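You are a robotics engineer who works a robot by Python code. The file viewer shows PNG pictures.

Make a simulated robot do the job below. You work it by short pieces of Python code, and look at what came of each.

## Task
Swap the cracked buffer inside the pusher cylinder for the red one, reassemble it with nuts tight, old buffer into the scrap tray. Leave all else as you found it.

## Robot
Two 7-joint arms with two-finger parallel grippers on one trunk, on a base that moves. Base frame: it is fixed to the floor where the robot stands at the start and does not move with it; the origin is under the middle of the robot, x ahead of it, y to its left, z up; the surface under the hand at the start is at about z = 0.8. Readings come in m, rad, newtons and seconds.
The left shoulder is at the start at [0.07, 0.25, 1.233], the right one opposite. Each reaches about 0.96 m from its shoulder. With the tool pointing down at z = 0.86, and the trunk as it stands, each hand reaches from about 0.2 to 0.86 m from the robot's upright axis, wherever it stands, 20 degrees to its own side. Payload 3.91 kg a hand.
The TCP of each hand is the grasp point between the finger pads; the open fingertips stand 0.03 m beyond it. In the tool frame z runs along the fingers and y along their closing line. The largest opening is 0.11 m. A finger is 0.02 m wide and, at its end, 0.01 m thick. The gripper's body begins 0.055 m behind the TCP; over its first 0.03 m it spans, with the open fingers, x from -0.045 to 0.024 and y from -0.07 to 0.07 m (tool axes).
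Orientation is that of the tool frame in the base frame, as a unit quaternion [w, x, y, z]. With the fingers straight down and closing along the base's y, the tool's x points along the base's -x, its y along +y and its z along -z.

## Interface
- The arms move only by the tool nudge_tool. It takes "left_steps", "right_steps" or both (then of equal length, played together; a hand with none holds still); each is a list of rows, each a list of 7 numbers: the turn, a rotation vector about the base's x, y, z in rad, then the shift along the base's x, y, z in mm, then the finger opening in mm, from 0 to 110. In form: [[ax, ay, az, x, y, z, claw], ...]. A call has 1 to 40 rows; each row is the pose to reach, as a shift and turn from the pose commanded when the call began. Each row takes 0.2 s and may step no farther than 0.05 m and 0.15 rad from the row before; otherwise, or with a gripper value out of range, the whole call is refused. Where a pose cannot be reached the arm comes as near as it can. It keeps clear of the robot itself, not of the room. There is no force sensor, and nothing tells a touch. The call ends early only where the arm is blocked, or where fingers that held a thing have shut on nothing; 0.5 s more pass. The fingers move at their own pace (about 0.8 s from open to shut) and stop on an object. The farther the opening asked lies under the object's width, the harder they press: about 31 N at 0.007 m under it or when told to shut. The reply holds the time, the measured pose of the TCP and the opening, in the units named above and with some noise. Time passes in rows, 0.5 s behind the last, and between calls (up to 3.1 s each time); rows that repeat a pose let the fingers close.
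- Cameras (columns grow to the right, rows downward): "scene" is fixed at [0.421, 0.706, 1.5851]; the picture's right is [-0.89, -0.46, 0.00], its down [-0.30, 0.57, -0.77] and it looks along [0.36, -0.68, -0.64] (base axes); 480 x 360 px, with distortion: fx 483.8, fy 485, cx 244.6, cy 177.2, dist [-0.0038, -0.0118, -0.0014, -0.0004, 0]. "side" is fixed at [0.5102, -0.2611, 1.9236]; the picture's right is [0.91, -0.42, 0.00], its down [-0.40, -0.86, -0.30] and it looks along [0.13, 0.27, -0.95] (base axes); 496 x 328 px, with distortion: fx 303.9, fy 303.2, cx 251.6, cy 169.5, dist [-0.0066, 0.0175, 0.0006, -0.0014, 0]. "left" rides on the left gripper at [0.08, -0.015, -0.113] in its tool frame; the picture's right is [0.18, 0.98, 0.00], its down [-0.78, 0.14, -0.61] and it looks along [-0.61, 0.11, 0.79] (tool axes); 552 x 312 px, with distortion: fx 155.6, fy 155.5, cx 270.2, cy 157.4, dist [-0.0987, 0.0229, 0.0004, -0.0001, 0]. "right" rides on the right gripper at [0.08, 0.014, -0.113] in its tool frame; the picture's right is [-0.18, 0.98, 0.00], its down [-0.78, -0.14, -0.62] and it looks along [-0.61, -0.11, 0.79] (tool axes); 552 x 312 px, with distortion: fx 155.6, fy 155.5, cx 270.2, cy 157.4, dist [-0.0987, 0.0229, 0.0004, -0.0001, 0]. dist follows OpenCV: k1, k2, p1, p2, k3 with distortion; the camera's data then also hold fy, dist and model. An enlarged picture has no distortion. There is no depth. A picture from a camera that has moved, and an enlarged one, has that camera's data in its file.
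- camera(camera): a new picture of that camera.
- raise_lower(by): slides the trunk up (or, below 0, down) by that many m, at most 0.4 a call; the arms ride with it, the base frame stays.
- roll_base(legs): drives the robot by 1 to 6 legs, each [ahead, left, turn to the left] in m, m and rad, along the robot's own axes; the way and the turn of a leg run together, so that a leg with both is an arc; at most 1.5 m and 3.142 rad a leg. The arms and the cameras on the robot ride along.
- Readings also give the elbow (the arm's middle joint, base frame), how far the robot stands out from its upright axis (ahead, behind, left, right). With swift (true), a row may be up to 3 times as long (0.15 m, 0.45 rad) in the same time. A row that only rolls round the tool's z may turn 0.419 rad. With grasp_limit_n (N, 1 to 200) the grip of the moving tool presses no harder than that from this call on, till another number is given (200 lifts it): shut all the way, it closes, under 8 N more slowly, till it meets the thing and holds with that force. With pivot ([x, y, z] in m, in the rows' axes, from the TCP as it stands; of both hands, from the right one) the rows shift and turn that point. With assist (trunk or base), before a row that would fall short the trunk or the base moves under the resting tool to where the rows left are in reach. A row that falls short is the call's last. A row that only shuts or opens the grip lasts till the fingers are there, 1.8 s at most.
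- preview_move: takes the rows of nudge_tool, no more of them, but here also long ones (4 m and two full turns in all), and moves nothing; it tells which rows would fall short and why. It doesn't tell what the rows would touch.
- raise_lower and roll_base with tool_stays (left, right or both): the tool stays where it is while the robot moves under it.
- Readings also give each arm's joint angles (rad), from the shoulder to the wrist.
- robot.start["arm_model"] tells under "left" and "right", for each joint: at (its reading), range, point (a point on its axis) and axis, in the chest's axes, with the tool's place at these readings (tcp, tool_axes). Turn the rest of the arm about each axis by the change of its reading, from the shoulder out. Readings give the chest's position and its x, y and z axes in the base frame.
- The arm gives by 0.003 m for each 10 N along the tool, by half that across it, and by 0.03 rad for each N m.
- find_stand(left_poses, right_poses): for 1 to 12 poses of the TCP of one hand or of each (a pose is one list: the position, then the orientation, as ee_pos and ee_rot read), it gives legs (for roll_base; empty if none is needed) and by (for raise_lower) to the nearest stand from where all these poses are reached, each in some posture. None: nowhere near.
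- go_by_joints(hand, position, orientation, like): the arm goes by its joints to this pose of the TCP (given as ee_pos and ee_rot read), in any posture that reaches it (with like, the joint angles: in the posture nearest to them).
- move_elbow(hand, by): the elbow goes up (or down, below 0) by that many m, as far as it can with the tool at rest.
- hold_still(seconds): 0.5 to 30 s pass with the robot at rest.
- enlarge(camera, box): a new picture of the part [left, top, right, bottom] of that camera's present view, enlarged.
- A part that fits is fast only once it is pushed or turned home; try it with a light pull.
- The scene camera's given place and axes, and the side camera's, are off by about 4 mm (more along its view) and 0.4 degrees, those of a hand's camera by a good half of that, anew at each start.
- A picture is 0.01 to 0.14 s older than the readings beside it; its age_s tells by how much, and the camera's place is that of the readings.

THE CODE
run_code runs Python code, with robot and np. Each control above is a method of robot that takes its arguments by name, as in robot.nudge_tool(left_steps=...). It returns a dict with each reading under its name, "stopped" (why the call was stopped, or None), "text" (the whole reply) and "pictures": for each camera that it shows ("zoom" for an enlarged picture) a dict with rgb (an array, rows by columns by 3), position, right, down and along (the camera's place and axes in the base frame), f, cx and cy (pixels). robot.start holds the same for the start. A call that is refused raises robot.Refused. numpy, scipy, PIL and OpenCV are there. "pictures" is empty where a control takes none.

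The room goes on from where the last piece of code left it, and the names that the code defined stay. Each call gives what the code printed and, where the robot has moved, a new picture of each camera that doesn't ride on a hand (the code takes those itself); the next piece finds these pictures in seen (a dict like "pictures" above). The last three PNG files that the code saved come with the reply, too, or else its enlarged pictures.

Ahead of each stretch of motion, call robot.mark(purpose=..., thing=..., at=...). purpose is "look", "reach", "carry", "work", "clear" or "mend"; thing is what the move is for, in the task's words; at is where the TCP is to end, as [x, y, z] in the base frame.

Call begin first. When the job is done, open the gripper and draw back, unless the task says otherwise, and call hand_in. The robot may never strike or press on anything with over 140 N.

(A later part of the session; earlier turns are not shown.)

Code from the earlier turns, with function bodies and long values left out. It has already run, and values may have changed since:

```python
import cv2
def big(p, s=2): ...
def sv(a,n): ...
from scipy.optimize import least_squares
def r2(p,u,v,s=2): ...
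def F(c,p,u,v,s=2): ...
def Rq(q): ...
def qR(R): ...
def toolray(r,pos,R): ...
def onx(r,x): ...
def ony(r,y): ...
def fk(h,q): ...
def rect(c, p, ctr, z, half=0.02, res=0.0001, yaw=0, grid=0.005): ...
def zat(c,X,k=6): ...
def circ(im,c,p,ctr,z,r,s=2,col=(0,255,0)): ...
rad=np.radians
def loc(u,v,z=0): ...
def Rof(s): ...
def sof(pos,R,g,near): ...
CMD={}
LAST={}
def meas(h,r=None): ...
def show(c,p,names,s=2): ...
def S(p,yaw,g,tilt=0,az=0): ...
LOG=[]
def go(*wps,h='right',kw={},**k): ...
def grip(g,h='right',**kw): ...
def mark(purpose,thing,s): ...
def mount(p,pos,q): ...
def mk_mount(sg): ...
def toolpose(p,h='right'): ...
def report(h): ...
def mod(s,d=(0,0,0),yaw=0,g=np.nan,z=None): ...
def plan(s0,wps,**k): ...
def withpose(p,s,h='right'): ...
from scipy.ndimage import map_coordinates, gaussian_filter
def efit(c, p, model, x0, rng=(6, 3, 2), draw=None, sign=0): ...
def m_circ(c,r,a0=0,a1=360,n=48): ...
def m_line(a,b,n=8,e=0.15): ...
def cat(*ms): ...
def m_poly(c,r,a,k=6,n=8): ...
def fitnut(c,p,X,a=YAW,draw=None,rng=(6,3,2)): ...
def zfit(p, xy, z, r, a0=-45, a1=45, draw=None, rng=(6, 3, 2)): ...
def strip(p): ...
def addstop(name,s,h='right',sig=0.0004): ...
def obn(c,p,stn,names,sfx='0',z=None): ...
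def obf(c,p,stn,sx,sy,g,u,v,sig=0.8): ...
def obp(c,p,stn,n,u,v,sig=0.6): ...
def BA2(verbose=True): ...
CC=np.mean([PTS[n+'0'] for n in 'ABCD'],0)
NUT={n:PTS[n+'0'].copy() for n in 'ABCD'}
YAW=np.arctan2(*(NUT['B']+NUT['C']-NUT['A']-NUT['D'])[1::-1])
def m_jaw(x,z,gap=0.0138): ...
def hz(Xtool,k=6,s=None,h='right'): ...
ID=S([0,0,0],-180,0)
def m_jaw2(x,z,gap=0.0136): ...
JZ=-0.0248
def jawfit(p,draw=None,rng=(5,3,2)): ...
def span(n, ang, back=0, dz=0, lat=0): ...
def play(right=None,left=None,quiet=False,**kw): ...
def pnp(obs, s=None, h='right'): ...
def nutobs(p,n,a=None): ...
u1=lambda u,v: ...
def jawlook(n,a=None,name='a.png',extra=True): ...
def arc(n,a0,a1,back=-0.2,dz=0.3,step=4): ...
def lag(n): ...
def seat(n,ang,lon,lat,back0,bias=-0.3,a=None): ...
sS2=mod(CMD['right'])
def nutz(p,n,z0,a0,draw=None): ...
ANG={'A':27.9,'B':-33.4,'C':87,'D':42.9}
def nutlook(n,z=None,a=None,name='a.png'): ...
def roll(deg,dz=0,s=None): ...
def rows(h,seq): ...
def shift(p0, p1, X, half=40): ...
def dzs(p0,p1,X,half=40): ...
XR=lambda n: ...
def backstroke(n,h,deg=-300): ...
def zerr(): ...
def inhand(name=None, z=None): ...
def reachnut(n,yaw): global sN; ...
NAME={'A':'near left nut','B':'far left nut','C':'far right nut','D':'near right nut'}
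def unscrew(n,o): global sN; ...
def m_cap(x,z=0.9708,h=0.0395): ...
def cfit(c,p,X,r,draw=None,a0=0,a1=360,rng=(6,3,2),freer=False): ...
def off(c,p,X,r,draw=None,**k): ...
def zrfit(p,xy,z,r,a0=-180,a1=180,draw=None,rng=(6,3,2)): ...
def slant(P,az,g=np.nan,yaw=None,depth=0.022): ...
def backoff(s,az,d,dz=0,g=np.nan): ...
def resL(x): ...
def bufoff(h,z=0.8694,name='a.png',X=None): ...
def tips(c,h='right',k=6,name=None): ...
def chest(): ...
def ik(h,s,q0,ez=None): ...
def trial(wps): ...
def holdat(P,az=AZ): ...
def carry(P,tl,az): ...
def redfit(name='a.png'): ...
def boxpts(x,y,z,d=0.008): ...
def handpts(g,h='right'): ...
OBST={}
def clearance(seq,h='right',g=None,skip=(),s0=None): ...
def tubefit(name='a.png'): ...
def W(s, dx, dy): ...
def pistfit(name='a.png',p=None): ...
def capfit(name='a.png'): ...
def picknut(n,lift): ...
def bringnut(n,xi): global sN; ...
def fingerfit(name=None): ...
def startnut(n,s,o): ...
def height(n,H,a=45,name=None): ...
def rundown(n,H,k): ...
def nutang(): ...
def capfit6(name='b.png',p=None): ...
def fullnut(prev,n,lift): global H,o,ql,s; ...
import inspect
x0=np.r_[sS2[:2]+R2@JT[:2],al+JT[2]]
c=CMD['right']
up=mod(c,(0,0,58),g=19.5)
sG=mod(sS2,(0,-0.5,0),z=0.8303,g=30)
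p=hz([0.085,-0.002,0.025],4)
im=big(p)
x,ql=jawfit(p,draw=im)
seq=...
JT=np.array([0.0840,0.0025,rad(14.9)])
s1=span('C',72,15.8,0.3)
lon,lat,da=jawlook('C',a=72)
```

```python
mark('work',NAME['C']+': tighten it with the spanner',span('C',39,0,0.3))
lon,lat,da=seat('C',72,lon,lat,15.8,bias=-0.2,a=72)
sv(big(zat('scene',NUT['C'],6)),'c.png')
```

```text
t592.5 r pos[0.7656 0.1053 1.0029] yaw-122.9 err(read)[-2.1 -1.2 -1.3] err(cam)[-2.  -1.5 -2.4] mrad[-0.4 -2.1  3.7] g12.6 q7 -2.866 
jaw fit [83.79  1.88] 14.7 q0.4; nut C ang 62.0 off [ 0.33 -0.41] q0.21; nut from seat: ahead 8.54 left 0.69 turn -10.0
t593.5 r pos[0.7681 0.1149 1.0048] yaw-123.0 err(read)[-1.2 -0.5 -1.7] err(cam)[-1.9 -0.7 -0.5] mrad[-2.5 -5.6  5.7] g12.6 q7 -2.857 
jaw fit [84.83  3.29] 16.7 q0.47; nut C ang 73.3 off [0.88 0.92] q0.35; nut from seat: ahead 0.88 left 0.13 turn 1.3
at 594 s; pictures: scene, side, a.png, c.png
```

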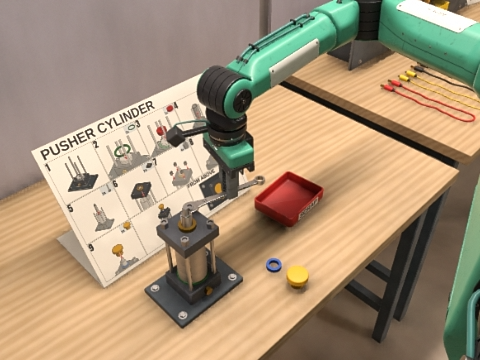

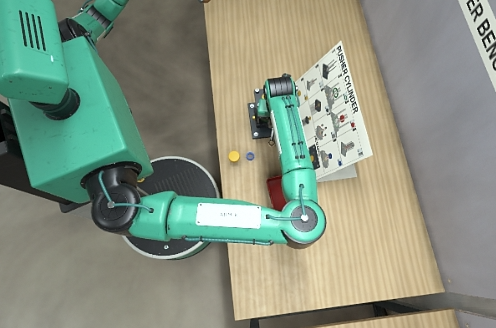

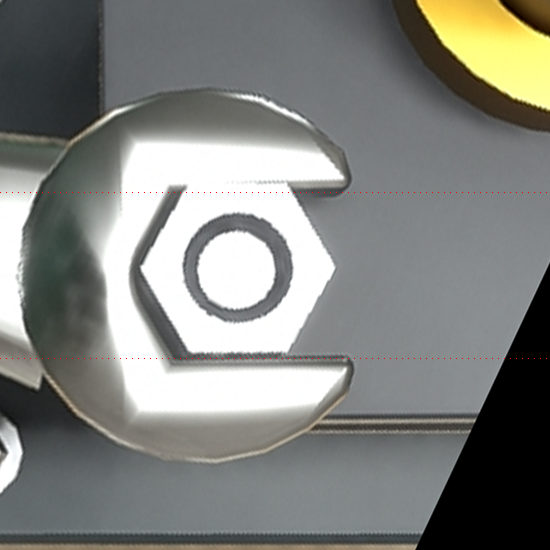

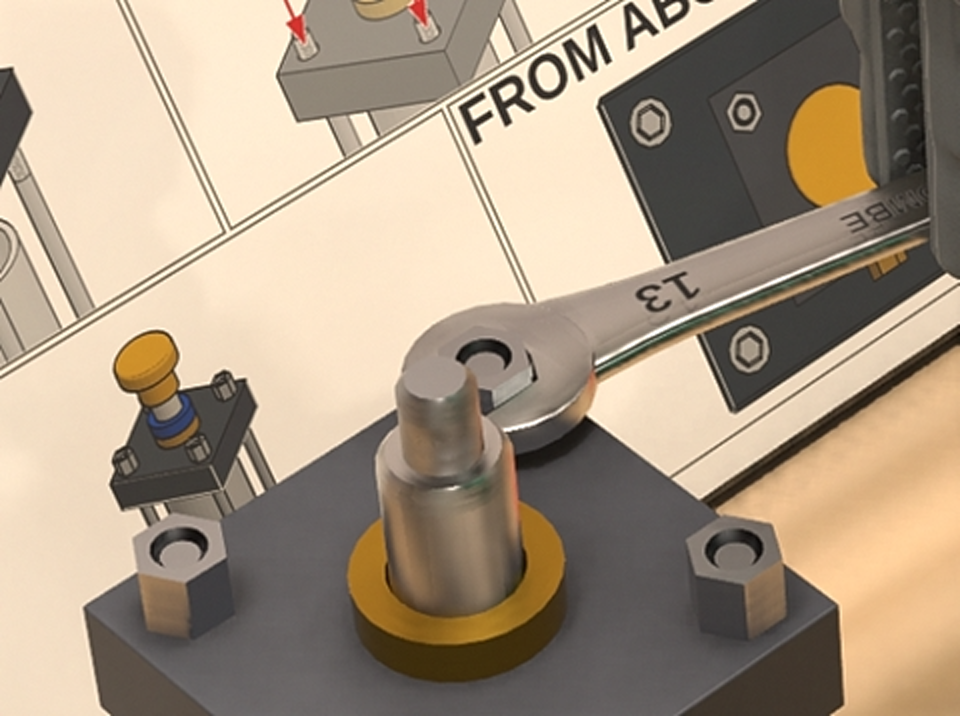

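```python
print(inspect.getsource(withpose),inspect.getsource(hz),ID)
JREF=LAST['jim'].copy()
def jawshift():
    a=cv2.cvtColor(JREF,cv2.COLOR_RGB2GRAY).astype(np.float32); b=cv2.cvtColor(LAST['jim'],cv2.COLOR_RGB2GRAY).astype(np.float32)
    out=[]
    for im in (a,b):
        th=rad(np.r_[45:125:2,-125:-45:2]); c=np.array([204,275.]); d=np.arange(160,215,0.25)
        G=c+d[None,:,None]*np.c_[np.cos(th),-np.sin(th)][:,None]; g=np.abs(np.gradient(map_coordinates(gaussian_filter(im,1.2),[G[...,1],G[...,0]],order=1),axis=1)); E=G[np.arange(len(th)),g.argmax(1)]
        out.append(least_squares(lambda x:np.hypot(*(E-x).T)-185,c,loss='cauchy').x)
    return np.round((out[1]-out[0])*[.08,-.08],2)
def handpose(name=None):
    s=CMD['right']; al=s[3]+np.pi; R2=np.array([[np.cos(al),-np.sin(al)],[np.sin(al),np.cos(al)]]); c=R2.T@(CC[:2]-s[:2]); zc=0.971-s[2]+0.0007
    p=withpose(hz([c[0]*0.85,-c[1]*0.85,-zc],1.7),ID); im=big(p)
    mdl=lambda x:cat(m_poly([x[0],x[1],x[3]],0.0398*2**.5,x[2]+np.pi/4,k=4,n=40),m_circ([x[0],x[1],x[3]+0.0082],0.016,n=30))
    x,ql=efit('right',p,mdl,[c[0],c[1],YAW+rad(0.3)-al,zc],rng=(7,4,2,2),draw=im)
    al2=YAW+rad(0.3)-x[2]; R3=np.array([[np.cos(al2),-np.sin(al2)],[np.sin(al2),np.cos(al2)]]); P=CC[:2]-R3@x[:2]; t=np.array([np.sin(al),-np.cos(al)])
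    print('   hand by cap: yaw err %.2f deg, lag %.2f mm, along %.2f, dz %.2f q'%(np.degrees(al2-al),(P-s[:2])@t*1000,(P-s[:2])@R2[:,0]*1000,(0.971-x[3]-s[2])*1000),ql)
    if name: sv(im,name)
handpose(); lag('C')
play(right=arc('C',72,40,step=5)); lag('C'); jawlook('C',a=43); print(jawshift()); handpose('b.png'); capfit6('c.png')
```

```text
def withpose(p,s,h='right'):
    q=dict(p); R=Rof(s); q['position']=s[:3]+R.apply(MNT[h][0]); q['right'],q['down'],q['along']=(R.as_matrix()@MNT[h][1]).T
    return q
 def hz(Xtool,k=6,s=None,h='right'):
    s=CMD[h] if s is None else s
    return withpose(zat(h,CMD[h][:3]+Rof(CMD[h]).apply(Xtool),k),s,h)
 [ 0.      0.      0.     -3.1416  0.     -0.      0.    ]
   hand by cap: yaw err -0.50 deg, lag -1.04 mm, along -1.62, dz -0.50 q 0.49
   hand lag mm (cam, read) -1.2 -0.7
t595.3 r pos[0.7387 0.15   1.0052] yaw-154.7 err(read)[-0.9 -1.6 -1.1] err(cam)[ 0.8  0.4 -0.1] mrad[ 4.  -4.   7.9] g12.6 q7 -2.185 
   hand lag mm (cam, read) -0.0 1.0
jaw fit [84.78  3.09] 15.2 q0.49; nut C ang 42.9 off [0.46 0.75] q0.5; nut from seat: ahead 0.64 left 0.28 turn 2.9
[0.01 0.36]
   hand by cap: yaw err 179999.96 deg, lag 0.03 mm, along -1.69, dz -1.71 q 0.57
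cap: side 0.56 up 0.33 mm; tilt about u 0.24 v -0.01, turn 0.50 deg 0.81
at 595 s; pictures: scene, side, a.png, b.png, c.png
```

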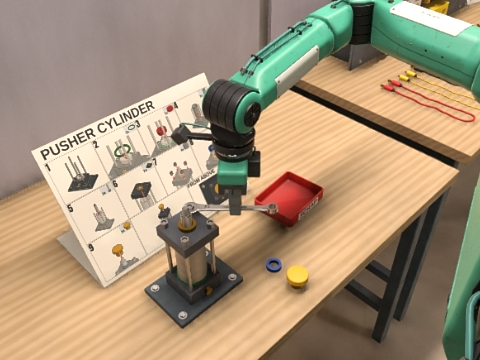

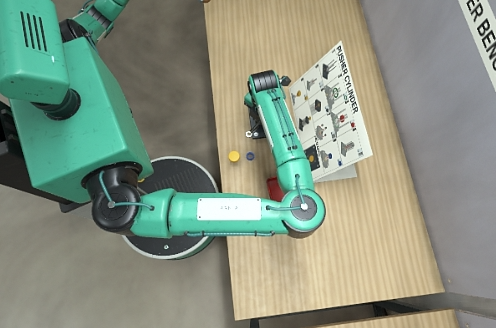

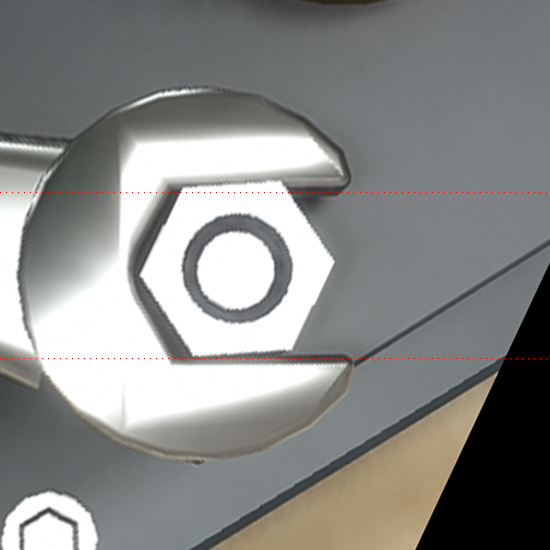

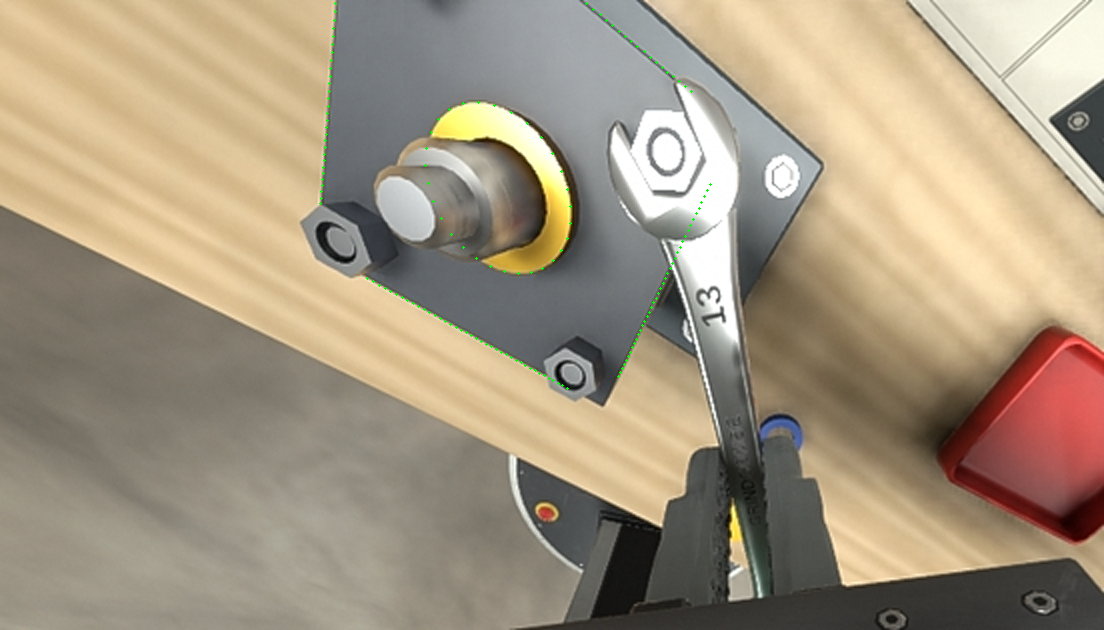

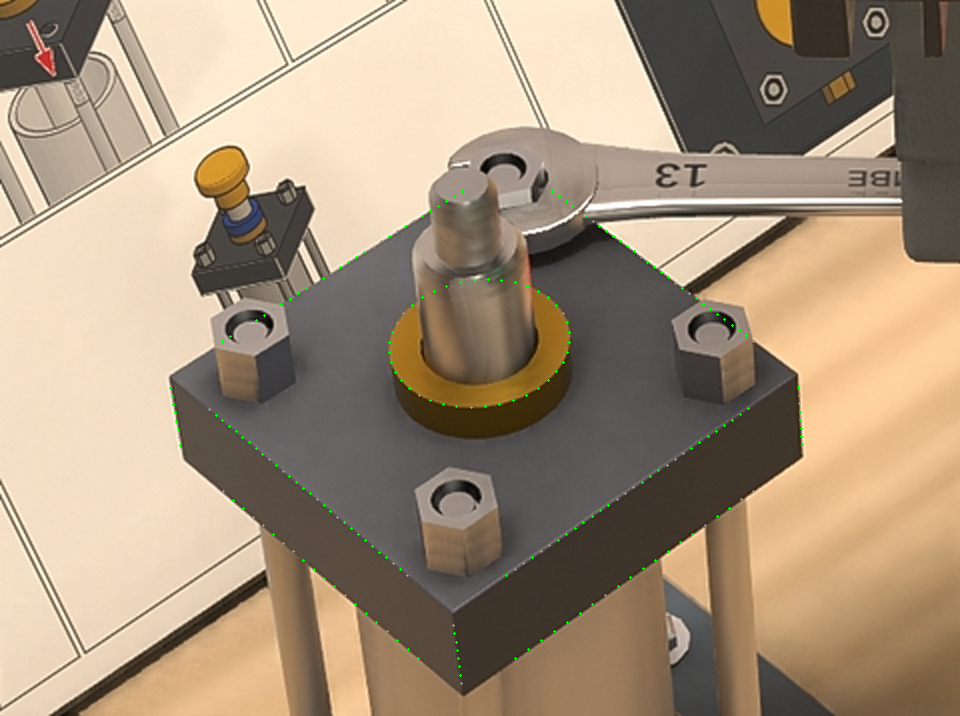

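```python
src=inspect.getsource(handpose).replace("np.degrees(al2-al)","(np.degrees(al2-al)+45)%90-45").replace("al2=YAW+rad(0.3)-x[2];","al2=YAW+rad(0.3)-x[2]; al2=al+(al2-al+np.pi/4)%(np.pi/2)-np.pi/4;")
exec(src)
def pull(n,a0,a1,step=5,cap=True):
    play(right=arc(n,a0,a1,step=step)); lag(n); r=jawlook(n,a=a1+3); print('   jaw shift in hand',jawshift()); handpose('b.png')
    if cap: capfit6('c.png')
    return r
pull('C',40,34)
```

```text
t595.9 r pos[0.7338 0.1556 1.005 ] yaw-160.6 err(read)[-1.8 -1.6 -1.2] err(cam)[-0.5 -2.1 -0.3] mrad[ 5.3 -3.2  1.6] g12.6 q7 -2.061 
   hand lag mm (cam, read) 1.8 0.9
jaw fit [84.83  3.3 ] 19.0 q0.56; nut C ang 37.8 off [0.55 0.81] q0.5; nut from seat: ahead 0.71 left 0.37 turn 3.8
   jaw shift in hand [0.6  0.42]
   hand by cap: yaw err 0.06 deg, lag 0.86 mm, along -1.57, dz -1.01 q 0.63
cap: side 0.59 up 0.31 mm; tilt about u 0.26 v -0.02, turn 0.54 deg 0.81
at 596 s; pictures: scene, side, a.png, b.png, c.png
```

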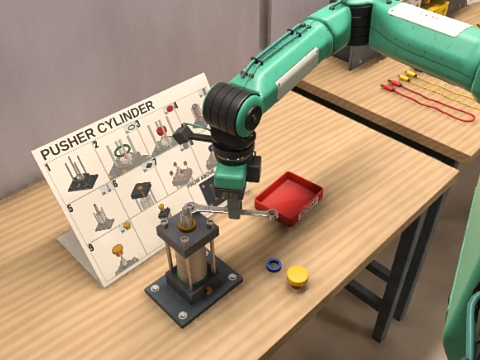

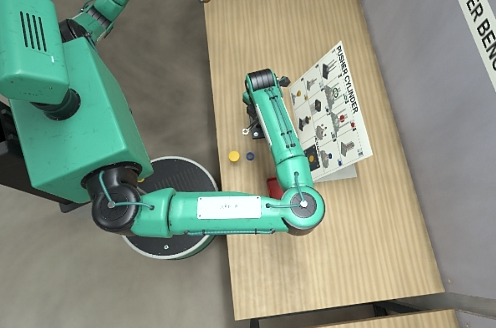

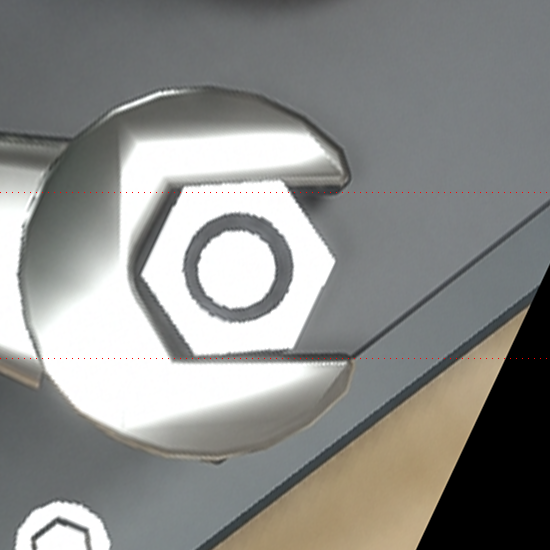

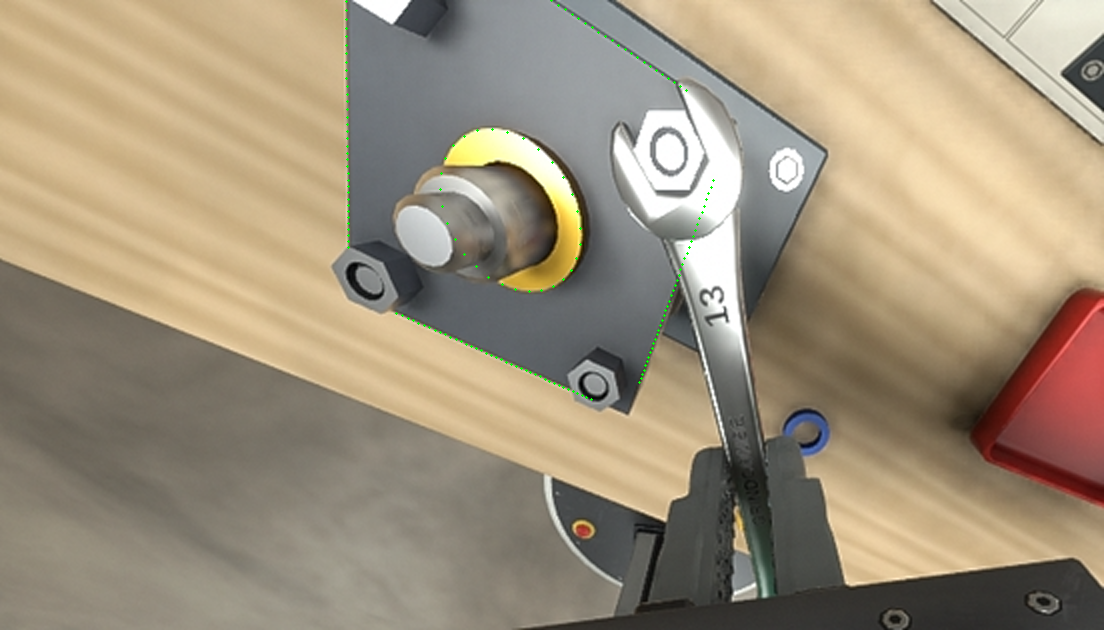

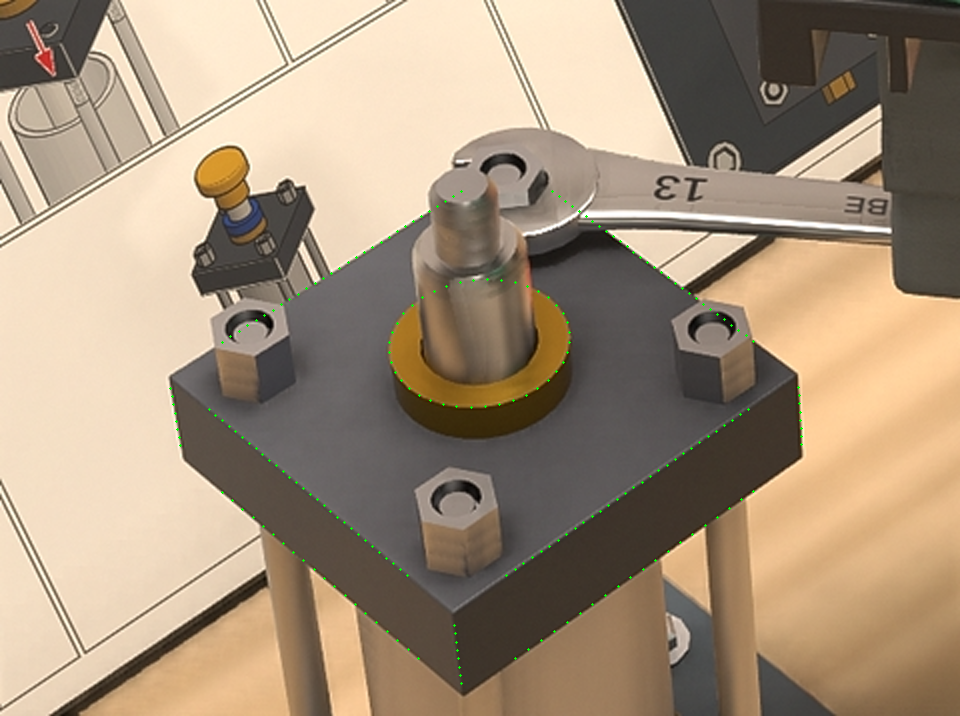

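```python
pull('C',34,28)
```

```text
t596.6 r pos[0.7318 0.1665 1.0043] yaw-166.6 err(read)[-0.8 -1.1 -1.4] err(cam)[ 0.1  0.5 -1. ] mrad[ 5.3 -3.1  5.4] g12.6 q7 -1.943 
   hand lag mm (cam, read) -0.4 0.9
jaw fit [84.83  3.32] 19.3 q0.58; nut C ang 32.0 off [0.7  0.65] q0.46; nut from seat: ahead 0.72 left 0.25 turn 4.0
   jaw shift in hand [0.49 0.37]
   hand by cap: yaw err 0.01 deg, lag 0.96 mm, along -1.68, dz -0.96 q 0.61
cap: side 0.60 up 0.30 mm; tilt about u 0.23 v -0.02, turn 0.54 deg 0.81
at 597 s; pictures: scene, side, a.png, b.png, c.png
```

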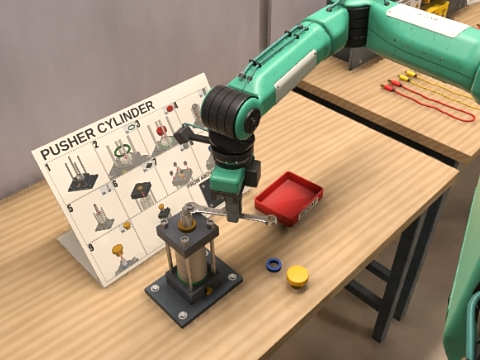

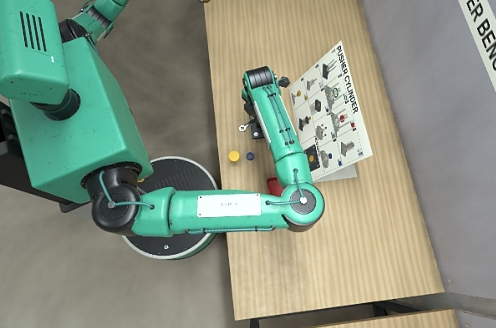

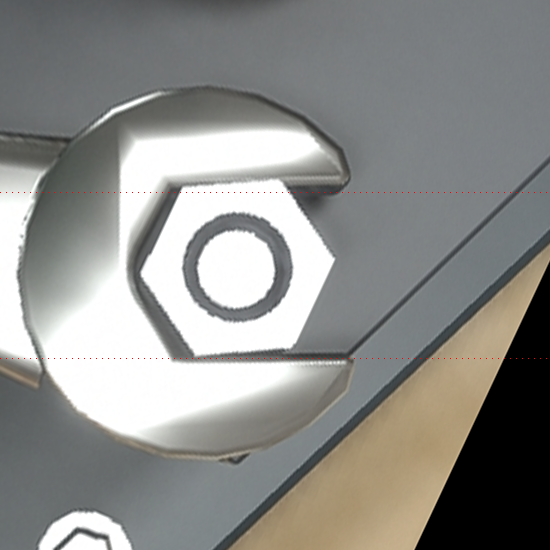

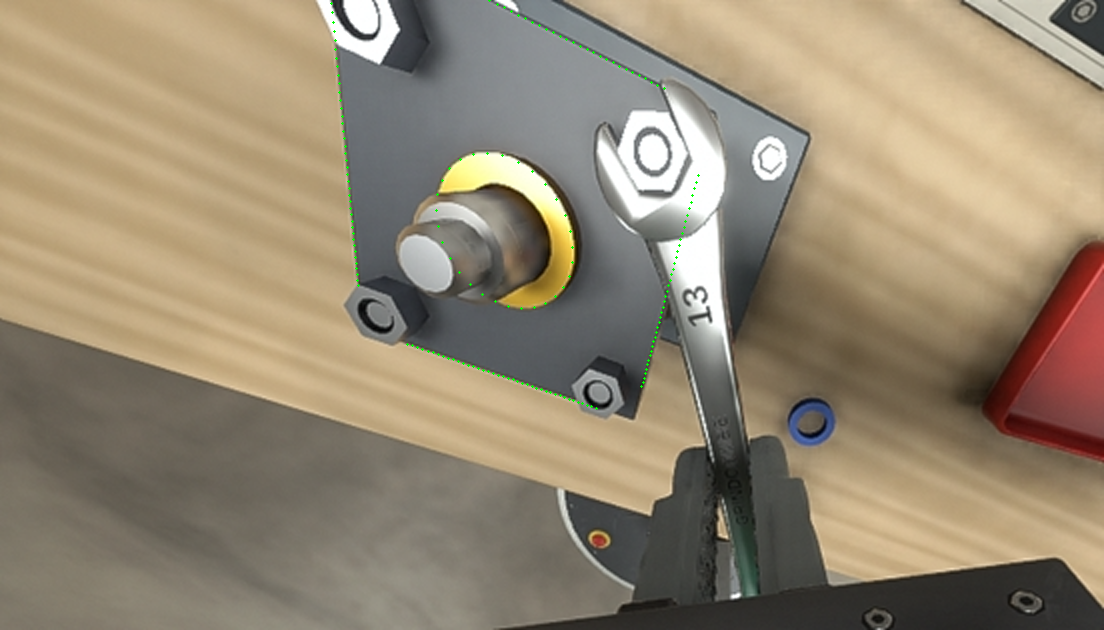

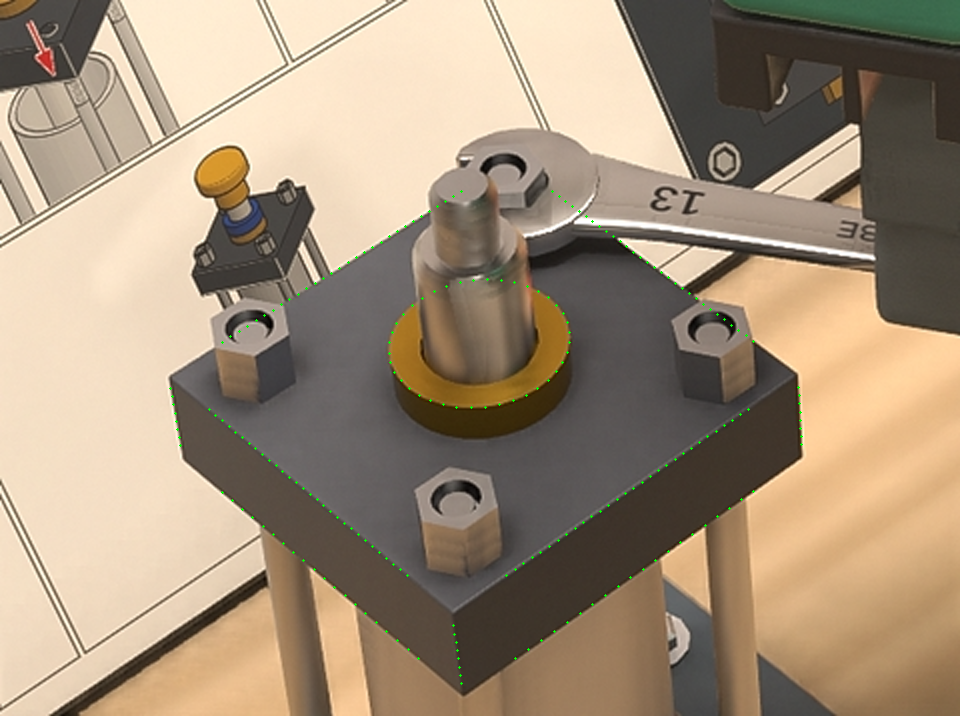

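```python
for i,(h,c,m) in enumerate(LOG):
    if h!='right': continue
    d={n:np.linalg.norm(c[:2]-NUT[n][:2]) for n in 'ABCD'}
    al=c[3]+np.pi; R2=np.array([[np.cos(al),-np.sin(al)],[np.sin(al),np.cos(al)]]); st=c[:2]+R2@JT[:2]
    d2={n:np.linalg.norm(st-NUT[n][:2]) for n in 'ABCD'}
    t=np.array([np.sin(al),-np.cos(al)])
    n=min(d,key=d.get); n2=min(d2,key=d2.get)
    ye=((m[3]-c[3])+np.pi)%(2*np.pi)-np.pi
    if d[n]<0.004 and c[2]<1.02 and n=='D': print(i,'fing',n,'yaw %.0f z %.1f g %.0f/%.1f yawerr %.0f'%(np.degrees(c[3]),(c[2]-1.0048)*1000,c[6],m[6],ye*1000))
    elif d2[n2]<0.003 and c[2]<1.01 and c[6]==0: print(i,'span',n2,'ang %.0f lag %.1f yawerr %.0f'%(np.degrees(al+JT[2]),(m[:2]-c[:2])@t*1000,ye*1000))
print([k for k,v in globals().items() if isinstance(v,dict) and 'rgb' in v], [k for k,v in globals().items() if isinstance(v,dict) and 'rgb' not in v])
```

```text
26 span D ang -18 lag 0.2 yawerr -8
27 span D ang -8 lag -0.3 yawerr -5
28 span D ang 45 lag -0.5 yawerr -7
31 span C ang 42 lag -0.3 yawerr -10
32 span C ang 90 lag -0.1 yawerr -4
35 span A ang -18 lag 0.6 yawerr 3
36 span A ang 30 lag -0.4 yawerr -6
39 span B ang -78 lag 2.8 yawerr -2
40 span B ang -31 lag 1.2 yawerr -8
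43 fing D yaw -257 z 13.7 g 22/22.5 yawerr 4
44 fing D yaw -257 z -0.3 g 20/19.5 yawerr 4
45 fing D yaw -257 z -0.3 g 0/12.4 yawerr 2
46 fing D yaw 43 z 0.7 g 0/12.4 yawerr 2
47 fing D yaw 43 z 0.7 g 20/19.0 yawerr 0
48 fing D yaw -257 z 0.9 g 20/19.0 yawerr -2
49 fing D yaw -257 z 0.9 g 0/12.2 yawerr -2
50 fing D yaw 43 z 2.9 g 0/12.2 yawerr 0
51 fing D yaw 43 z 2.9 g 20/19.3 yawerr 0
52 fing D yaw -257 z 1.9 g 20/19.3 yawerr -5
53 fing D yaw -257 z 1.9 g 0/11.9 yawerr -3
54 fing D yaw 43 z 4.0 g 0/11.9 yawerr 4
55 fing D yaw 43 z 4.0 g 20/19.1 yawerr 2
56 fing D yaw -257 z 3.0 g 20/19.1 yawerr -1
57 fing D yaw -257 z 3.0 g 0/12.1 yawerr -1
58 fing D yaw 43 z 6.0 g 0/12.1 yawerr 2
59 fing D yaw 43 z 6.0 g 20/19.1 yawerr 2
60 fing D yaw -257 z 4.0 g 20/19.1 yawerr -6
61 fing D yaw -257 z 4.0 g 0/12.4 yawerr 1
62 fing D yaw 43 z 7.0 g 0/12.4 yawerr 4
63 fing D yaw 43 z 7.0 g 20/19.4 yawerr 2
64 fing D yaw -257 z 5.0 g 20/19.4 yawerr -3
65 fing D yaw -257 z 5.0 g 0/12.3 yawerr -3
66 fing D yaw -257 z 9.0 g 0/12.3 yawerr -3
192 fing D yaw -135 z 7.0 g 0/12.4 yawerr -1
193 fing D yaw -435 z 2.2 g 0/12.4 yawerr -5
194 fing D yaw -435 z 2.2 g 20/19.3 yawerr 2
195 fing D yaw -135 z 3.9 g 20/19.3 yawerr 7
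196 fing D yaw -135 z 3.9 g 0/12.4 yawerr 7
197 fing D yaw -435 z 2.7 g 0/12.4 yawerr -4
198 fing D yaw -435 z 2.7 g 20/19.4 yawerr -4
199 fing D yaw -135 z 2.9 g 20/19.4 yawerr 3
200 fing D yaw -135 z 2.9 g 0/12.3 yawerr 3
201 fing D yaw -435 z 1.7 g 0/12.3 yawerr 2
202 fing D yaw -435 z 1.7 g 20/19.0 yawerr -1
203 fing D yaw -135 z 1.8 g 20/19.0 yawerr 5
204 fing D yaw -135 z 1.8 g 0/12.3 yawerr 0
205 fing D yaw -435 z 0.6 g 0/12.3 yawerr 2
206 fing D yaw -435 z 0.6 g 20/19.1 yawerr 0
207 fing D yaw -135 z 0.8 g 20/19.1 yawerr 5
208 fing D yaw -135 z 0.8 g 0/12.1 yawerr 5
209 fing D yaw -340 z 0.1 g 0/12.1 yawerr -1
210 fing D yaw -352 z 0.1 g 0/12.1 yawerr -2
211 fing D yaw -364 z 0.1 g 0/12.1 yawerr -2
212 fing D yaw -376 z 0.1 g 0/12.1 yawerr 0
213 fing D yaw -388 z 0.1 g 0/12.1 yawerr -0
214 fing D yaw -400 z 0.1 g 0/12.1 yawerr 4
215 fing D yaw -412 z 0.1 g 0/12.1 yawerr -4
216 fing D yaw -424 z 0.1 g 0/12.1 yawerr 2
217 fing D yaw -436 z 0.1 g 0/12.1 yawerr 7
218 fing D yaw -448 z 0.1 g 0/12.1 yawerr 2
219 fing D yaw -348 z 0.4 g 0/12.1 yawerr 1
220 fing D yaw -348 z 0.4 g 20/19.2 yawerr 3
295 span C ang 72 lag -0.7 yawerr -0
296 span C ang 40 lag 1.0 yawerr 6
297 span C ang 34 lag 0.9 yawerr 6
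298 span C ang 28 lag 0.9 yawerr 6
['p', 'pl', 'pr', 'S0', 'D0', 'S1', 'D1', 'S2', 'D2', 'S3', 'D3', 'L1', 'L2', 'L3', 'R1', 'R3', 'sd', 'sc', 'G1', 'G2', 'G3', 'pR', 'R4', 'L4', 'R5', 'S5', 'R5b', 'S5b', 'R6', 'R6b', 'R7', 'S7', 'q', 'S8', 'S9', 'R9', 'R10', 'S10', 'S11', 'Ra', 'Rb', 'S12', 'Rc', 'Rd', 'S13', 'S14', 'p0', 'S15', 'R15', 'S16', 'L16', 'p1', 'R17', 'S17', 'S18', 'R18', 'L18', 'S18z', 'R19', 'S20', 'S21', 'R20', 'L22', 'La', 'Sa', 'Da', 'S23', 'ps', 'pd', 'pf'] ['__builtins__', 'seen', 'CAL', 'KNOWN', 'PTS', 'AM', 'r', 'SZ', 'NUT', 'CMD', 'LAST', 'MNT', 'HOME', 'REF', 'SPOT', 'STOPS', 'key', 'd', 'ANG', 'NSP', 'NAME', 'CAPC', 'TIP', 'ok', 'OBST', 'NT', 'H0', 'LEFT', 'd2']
at 597 s; pictures: none, as the robot has not moved
```

```python
pull('C',28,20)
```

```text
t597.5 r pos[0.7292 0.1765 1.0044] yaw-174.7 err(read)[-2.  -1.9 -2.6] err(cam)[-0.4 -1.  -0.9] mrad[4.3 0.5 4.6] g12.6 q7 -1.784 
   hand lag mm (cam, read) 1.0 1.8
jaw fit [84.79  3.47] 19.4 q0.6; nut C ang 24.8 off [0.92 0.89] q0.48; nut from seat: ahead 0.96 left 0.52 turn 4.8
   jaw shift in hand [-0.03  0.6 ]
   hand by cap: yaw err -0.15 deg, lag 0.40 mm, along -1.79, dz -1.31 q 0.67
cap: side 0.62 up 0.25 mm; tilt about u 0.34 v 0.00, turn 0.59 deg 0.79
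at 597 s; pictures: scene, side, a.png, b.png, c.png
```

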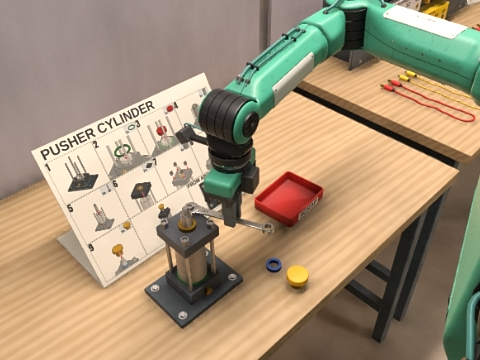

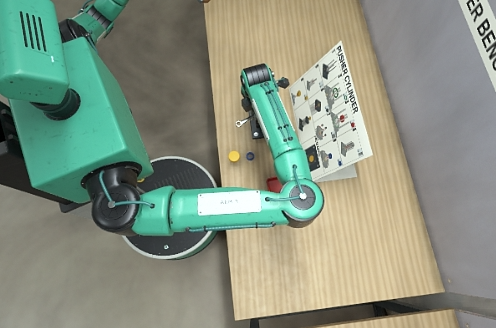

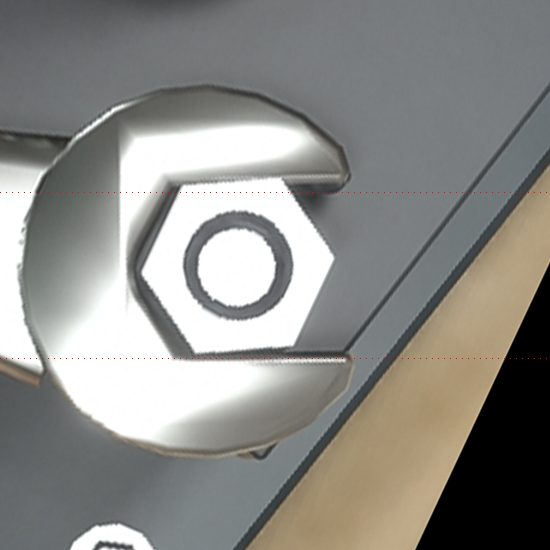

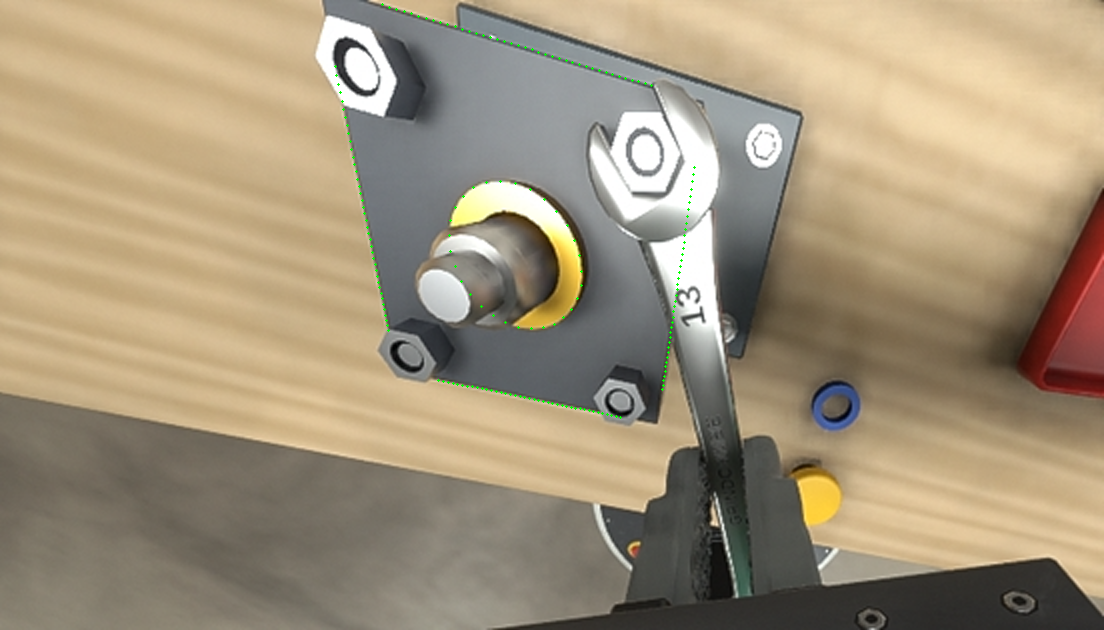

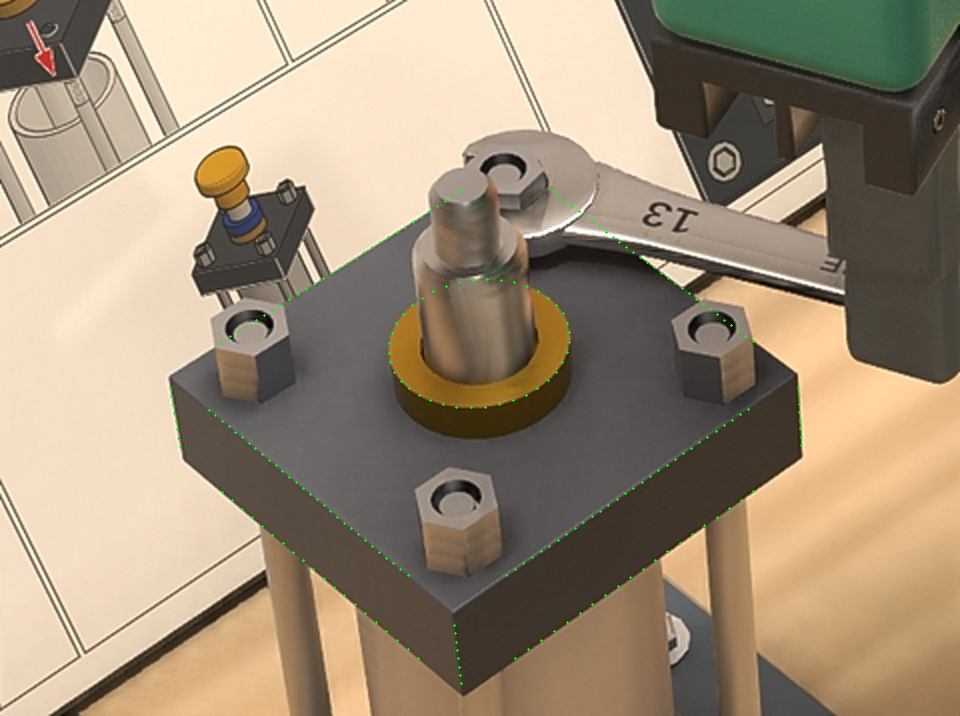

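```python
ANG['C']=24.5
mark('carry','spanner to '+NAME['A'],span('A',12,0,0.3))
go((span('C',24,0.5,0.3),6),(span('C',24,9,0.3),6),(span('C',24,20,2),10),(span('C',22,32,20),20),span('D',17,10,24),span('A',12,34,12),(span('A',12,23,0.8),12),(span('A',12,15.5,0.3),5),v=25,blend=0.008)
lon,lat,da=jawlook('A',a=12); print(jawshift()); handpose()
height('C',0,24); capfit6('c.png')
```

```text
t600.6 r pos[0.6766 0.2589 1.0043] yaw-182.6 err(read)[-0.8 -1.1 -1.7] err(cam)[ 0.  -0.1 -1. ] mrad[ 4.6  3.3 -0.4] g12.6 q7 -1.438 
jaw fit [84.07  2.19] 14.3 q0.41; nut A ang 12.4 off [-0.19 -0.46] q0.46; nut from seat: ahead 15.22 left -0.42 turn 0.4
[-0.03 -0.01]
   hand by cap: yaw err 0.08 deg, lag -1.15 mm, along -0.24, dz 1.02 q 0.24
  height -0.03 ang 24.6 side 0.17 q 0.79 expected 0
cap: side 0.62 up 0.27 mm; tilt about u 0.27 v -0.02, turn 0.55 deg 0.63
at 601 s; pictures: scene, side, a.png, c.png
```

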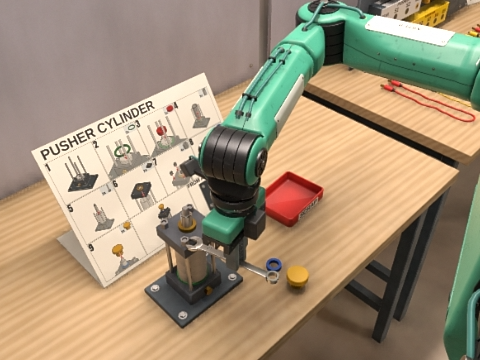

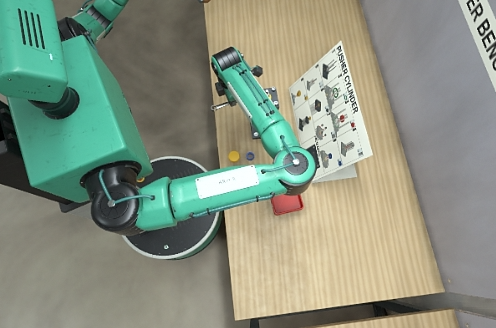

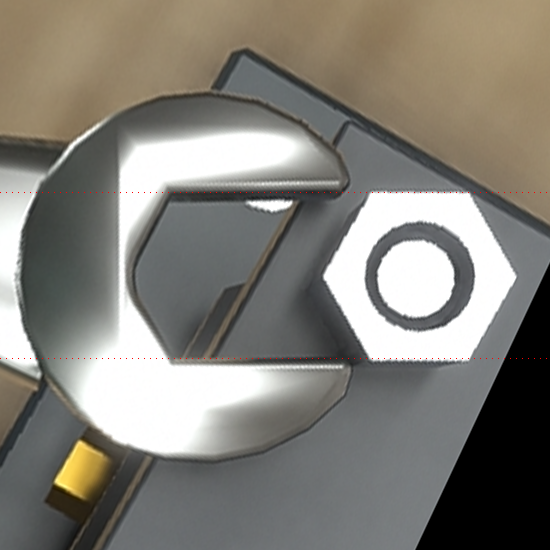

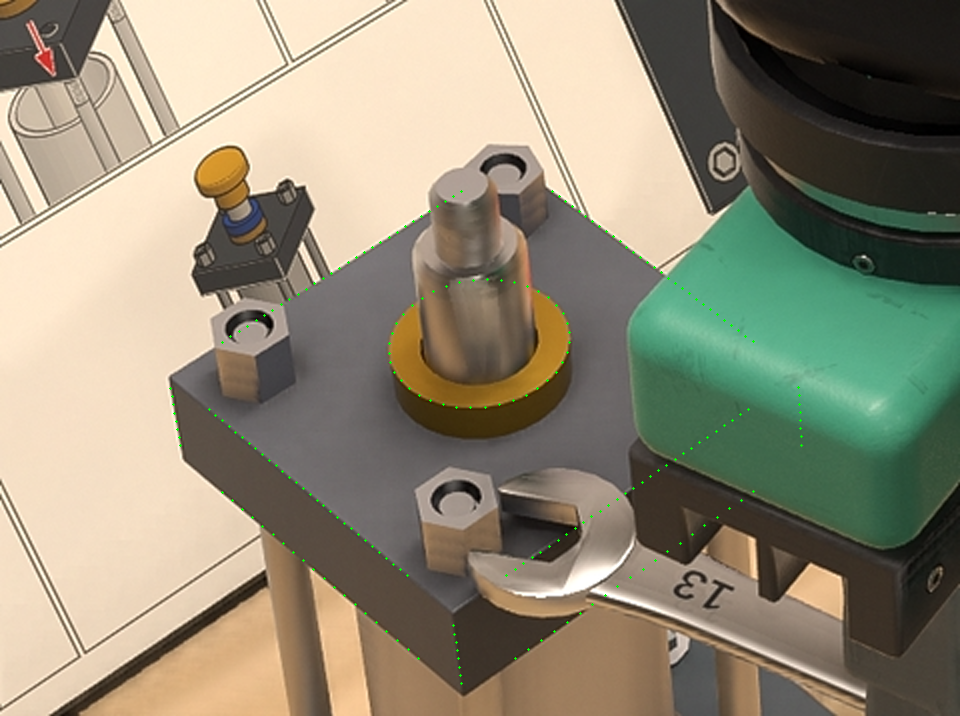

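```python
mark('work',NAME['A']+': tighten it with the spanner',span('A',-35,0,0.3))
lon,lat,da=seat('A',12,lon,lat,15.5,bias=-0.3,a=12)
assert lon<2.0
pull('A',12,-26); height('A',-0.2,-22)
```

```text
t601.4 r pos[0.6815 0.2595 1.0044] yaw-182.5 err(read)[-0.7 -1.  -1.9] err(cam)[-0.5 -0.6 -0.9] mrad[ 6.5  5.1 -0.4] g12.6 q7 -1.45 
jaw fit [83.21  2.4 ] 16.0 q0.49; nut A ang 12.0 off [-0.01 -0.27] q0.56; nut from seat: ahead 9.92 left -0.14 turn -0.0
t602.4 r pos[0.6918 0.2615 1.0057] yaw-182.8 err(read)[-0.3 -1.1 -1.6] err(cam)[ 1.  -0.5  0.4] mrad[1.5 1.7 1.5] g12.6 q7 -1.47 
jaw fit [84.97  2.76] 16.0 q0.49; nut A ang 12.0 off [-0.02 -0.34] q0.62; nut from seat: ahead 0.79 left -0.29 turn 0.0
t604.3 r pos[0.7092 0.3133 1.0041] yaw-220.9 err(read)[-1.8 -0.  -1.5] err(cam)[-1.6 -0.3 -1.2] mrad[-0.1 -6.7  1.8] g12.6 q7 -0.84 
   hand lag mm (cam, read) 1.2 1.2
jaw fit [84.97  2.9 ] 15.1 q0.36; nut A ang -21.8 off [ 0.96 -0.54] q0.48; nut from seat: ahead 0.90 left -0.06 turn 4.2
   jaw shift in hand [-0.19  0.07]
   hand by cap: yaw err 0.13 deg, lag 1.33 mm, along -1.75, dz 1.21 q 0.26
cap: side 0.91 up 1.12 mm; tilt about u 4.96 v -3.36, turn 2.06 deg 0.09
  height -0.19 ang -28.2 side 0.44 q 0.25 expected -0.2
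at 604 s; pictures: scene, side, a.png, b.png, c.png
```

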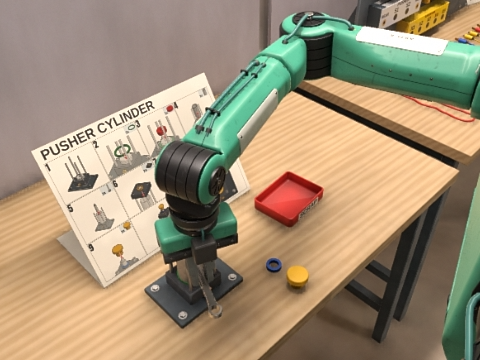

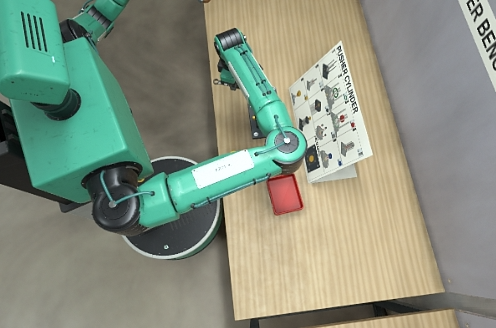

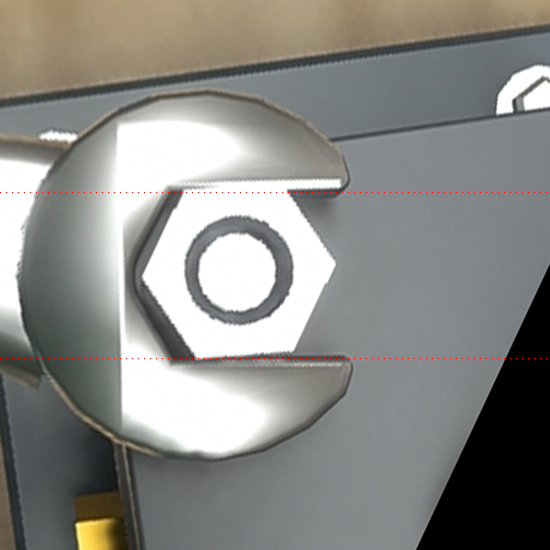

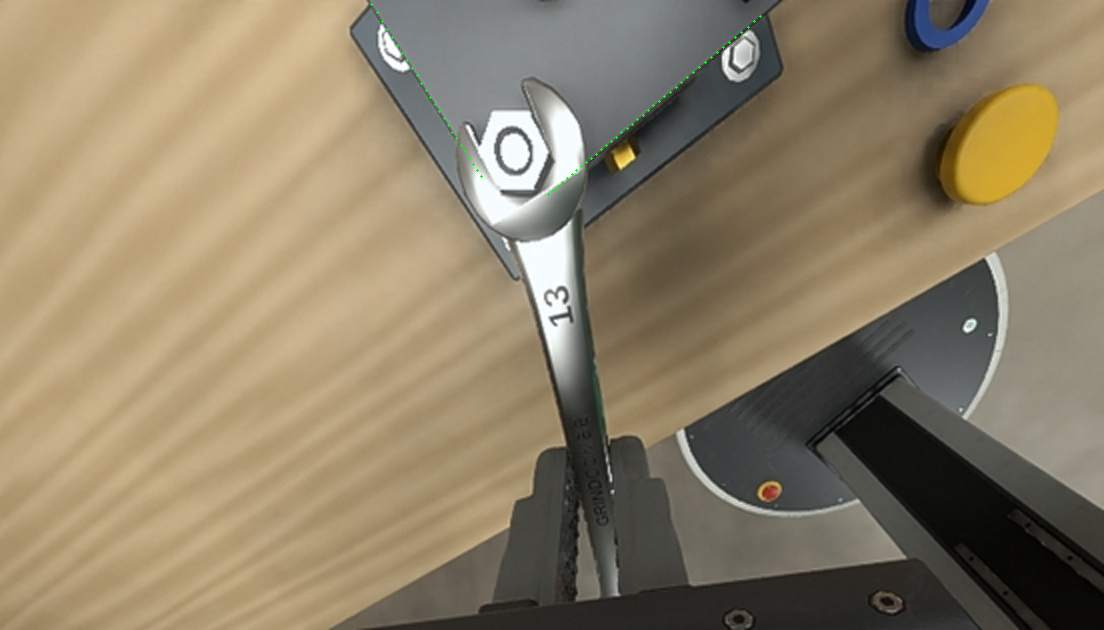

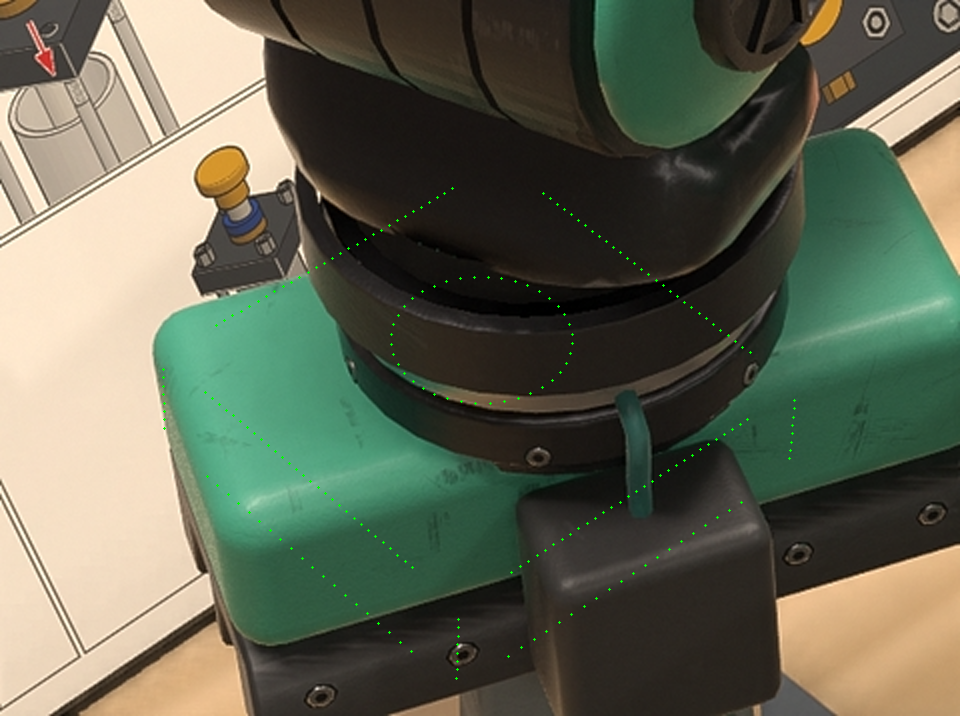

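```python
def lagv():
    s=CMD['right']; al=s[3]+np.pi; t=np.array([np.sin(al),-np.cos(al)]); return (meas('right')[:2]-s[:2])@t*1000
a=-26
for a1 in (-33,-40):
    r=pull('A',a,a1,step=7,cap=False); a=a1
    if lagv()>3 or r[2]>7: break
```

```text
t605.2 r pos[0.7154 0.3197 1.0051] yaw-227.4 err(read)[-2.3 -0.1 -2.6] err(cam)[-2.4 -1.4 -0.2] mrad[ 9.5 -2.5  1.7] g12.6 q7 -0.742 
   hand lag mm (cam, read) 2.7 1.8
jaw fit [84.8  2.9] 16.1 q0.33; nut A ang -29.1 off [ 1.08 -0.47] q0.46; nut from seat: ahead 0.96 left 0.20 turn 3.9
   jaw shift in hand [-0.13  0.25]
   hand by cap: yaw err 0.18 deg, lag 1.56 mm, along -1.54, dz 0.45 q 0.27
t605.8 r pos[0.7244 0.3273 1.0046] yaw-234.4 err(read)[-3.3 -1.4 -0.8] err(cam)[-1.2 -0.3 -0.7] mrad[ 8.8 -3.1  0.4] g12.6 q7 -0.642 
   hand lag mm (cam, read) 1.1 3.5
jaw fit [84.92  3.49] 19.5 q0.44; nut A ang -35.1 off [ 1.07 -0.56] q0.5; nut from seat: ahead 0.98 left 0.26 turn 4.9
   jaw shift in hand [-0.12  0.37]
   hand by cap: yaw err 0.12 deg, lag 1.54 mm, along -1.45, dz -0.08 q 0.29
at 606 s; pictures: scene, side, a.png, b.png
```

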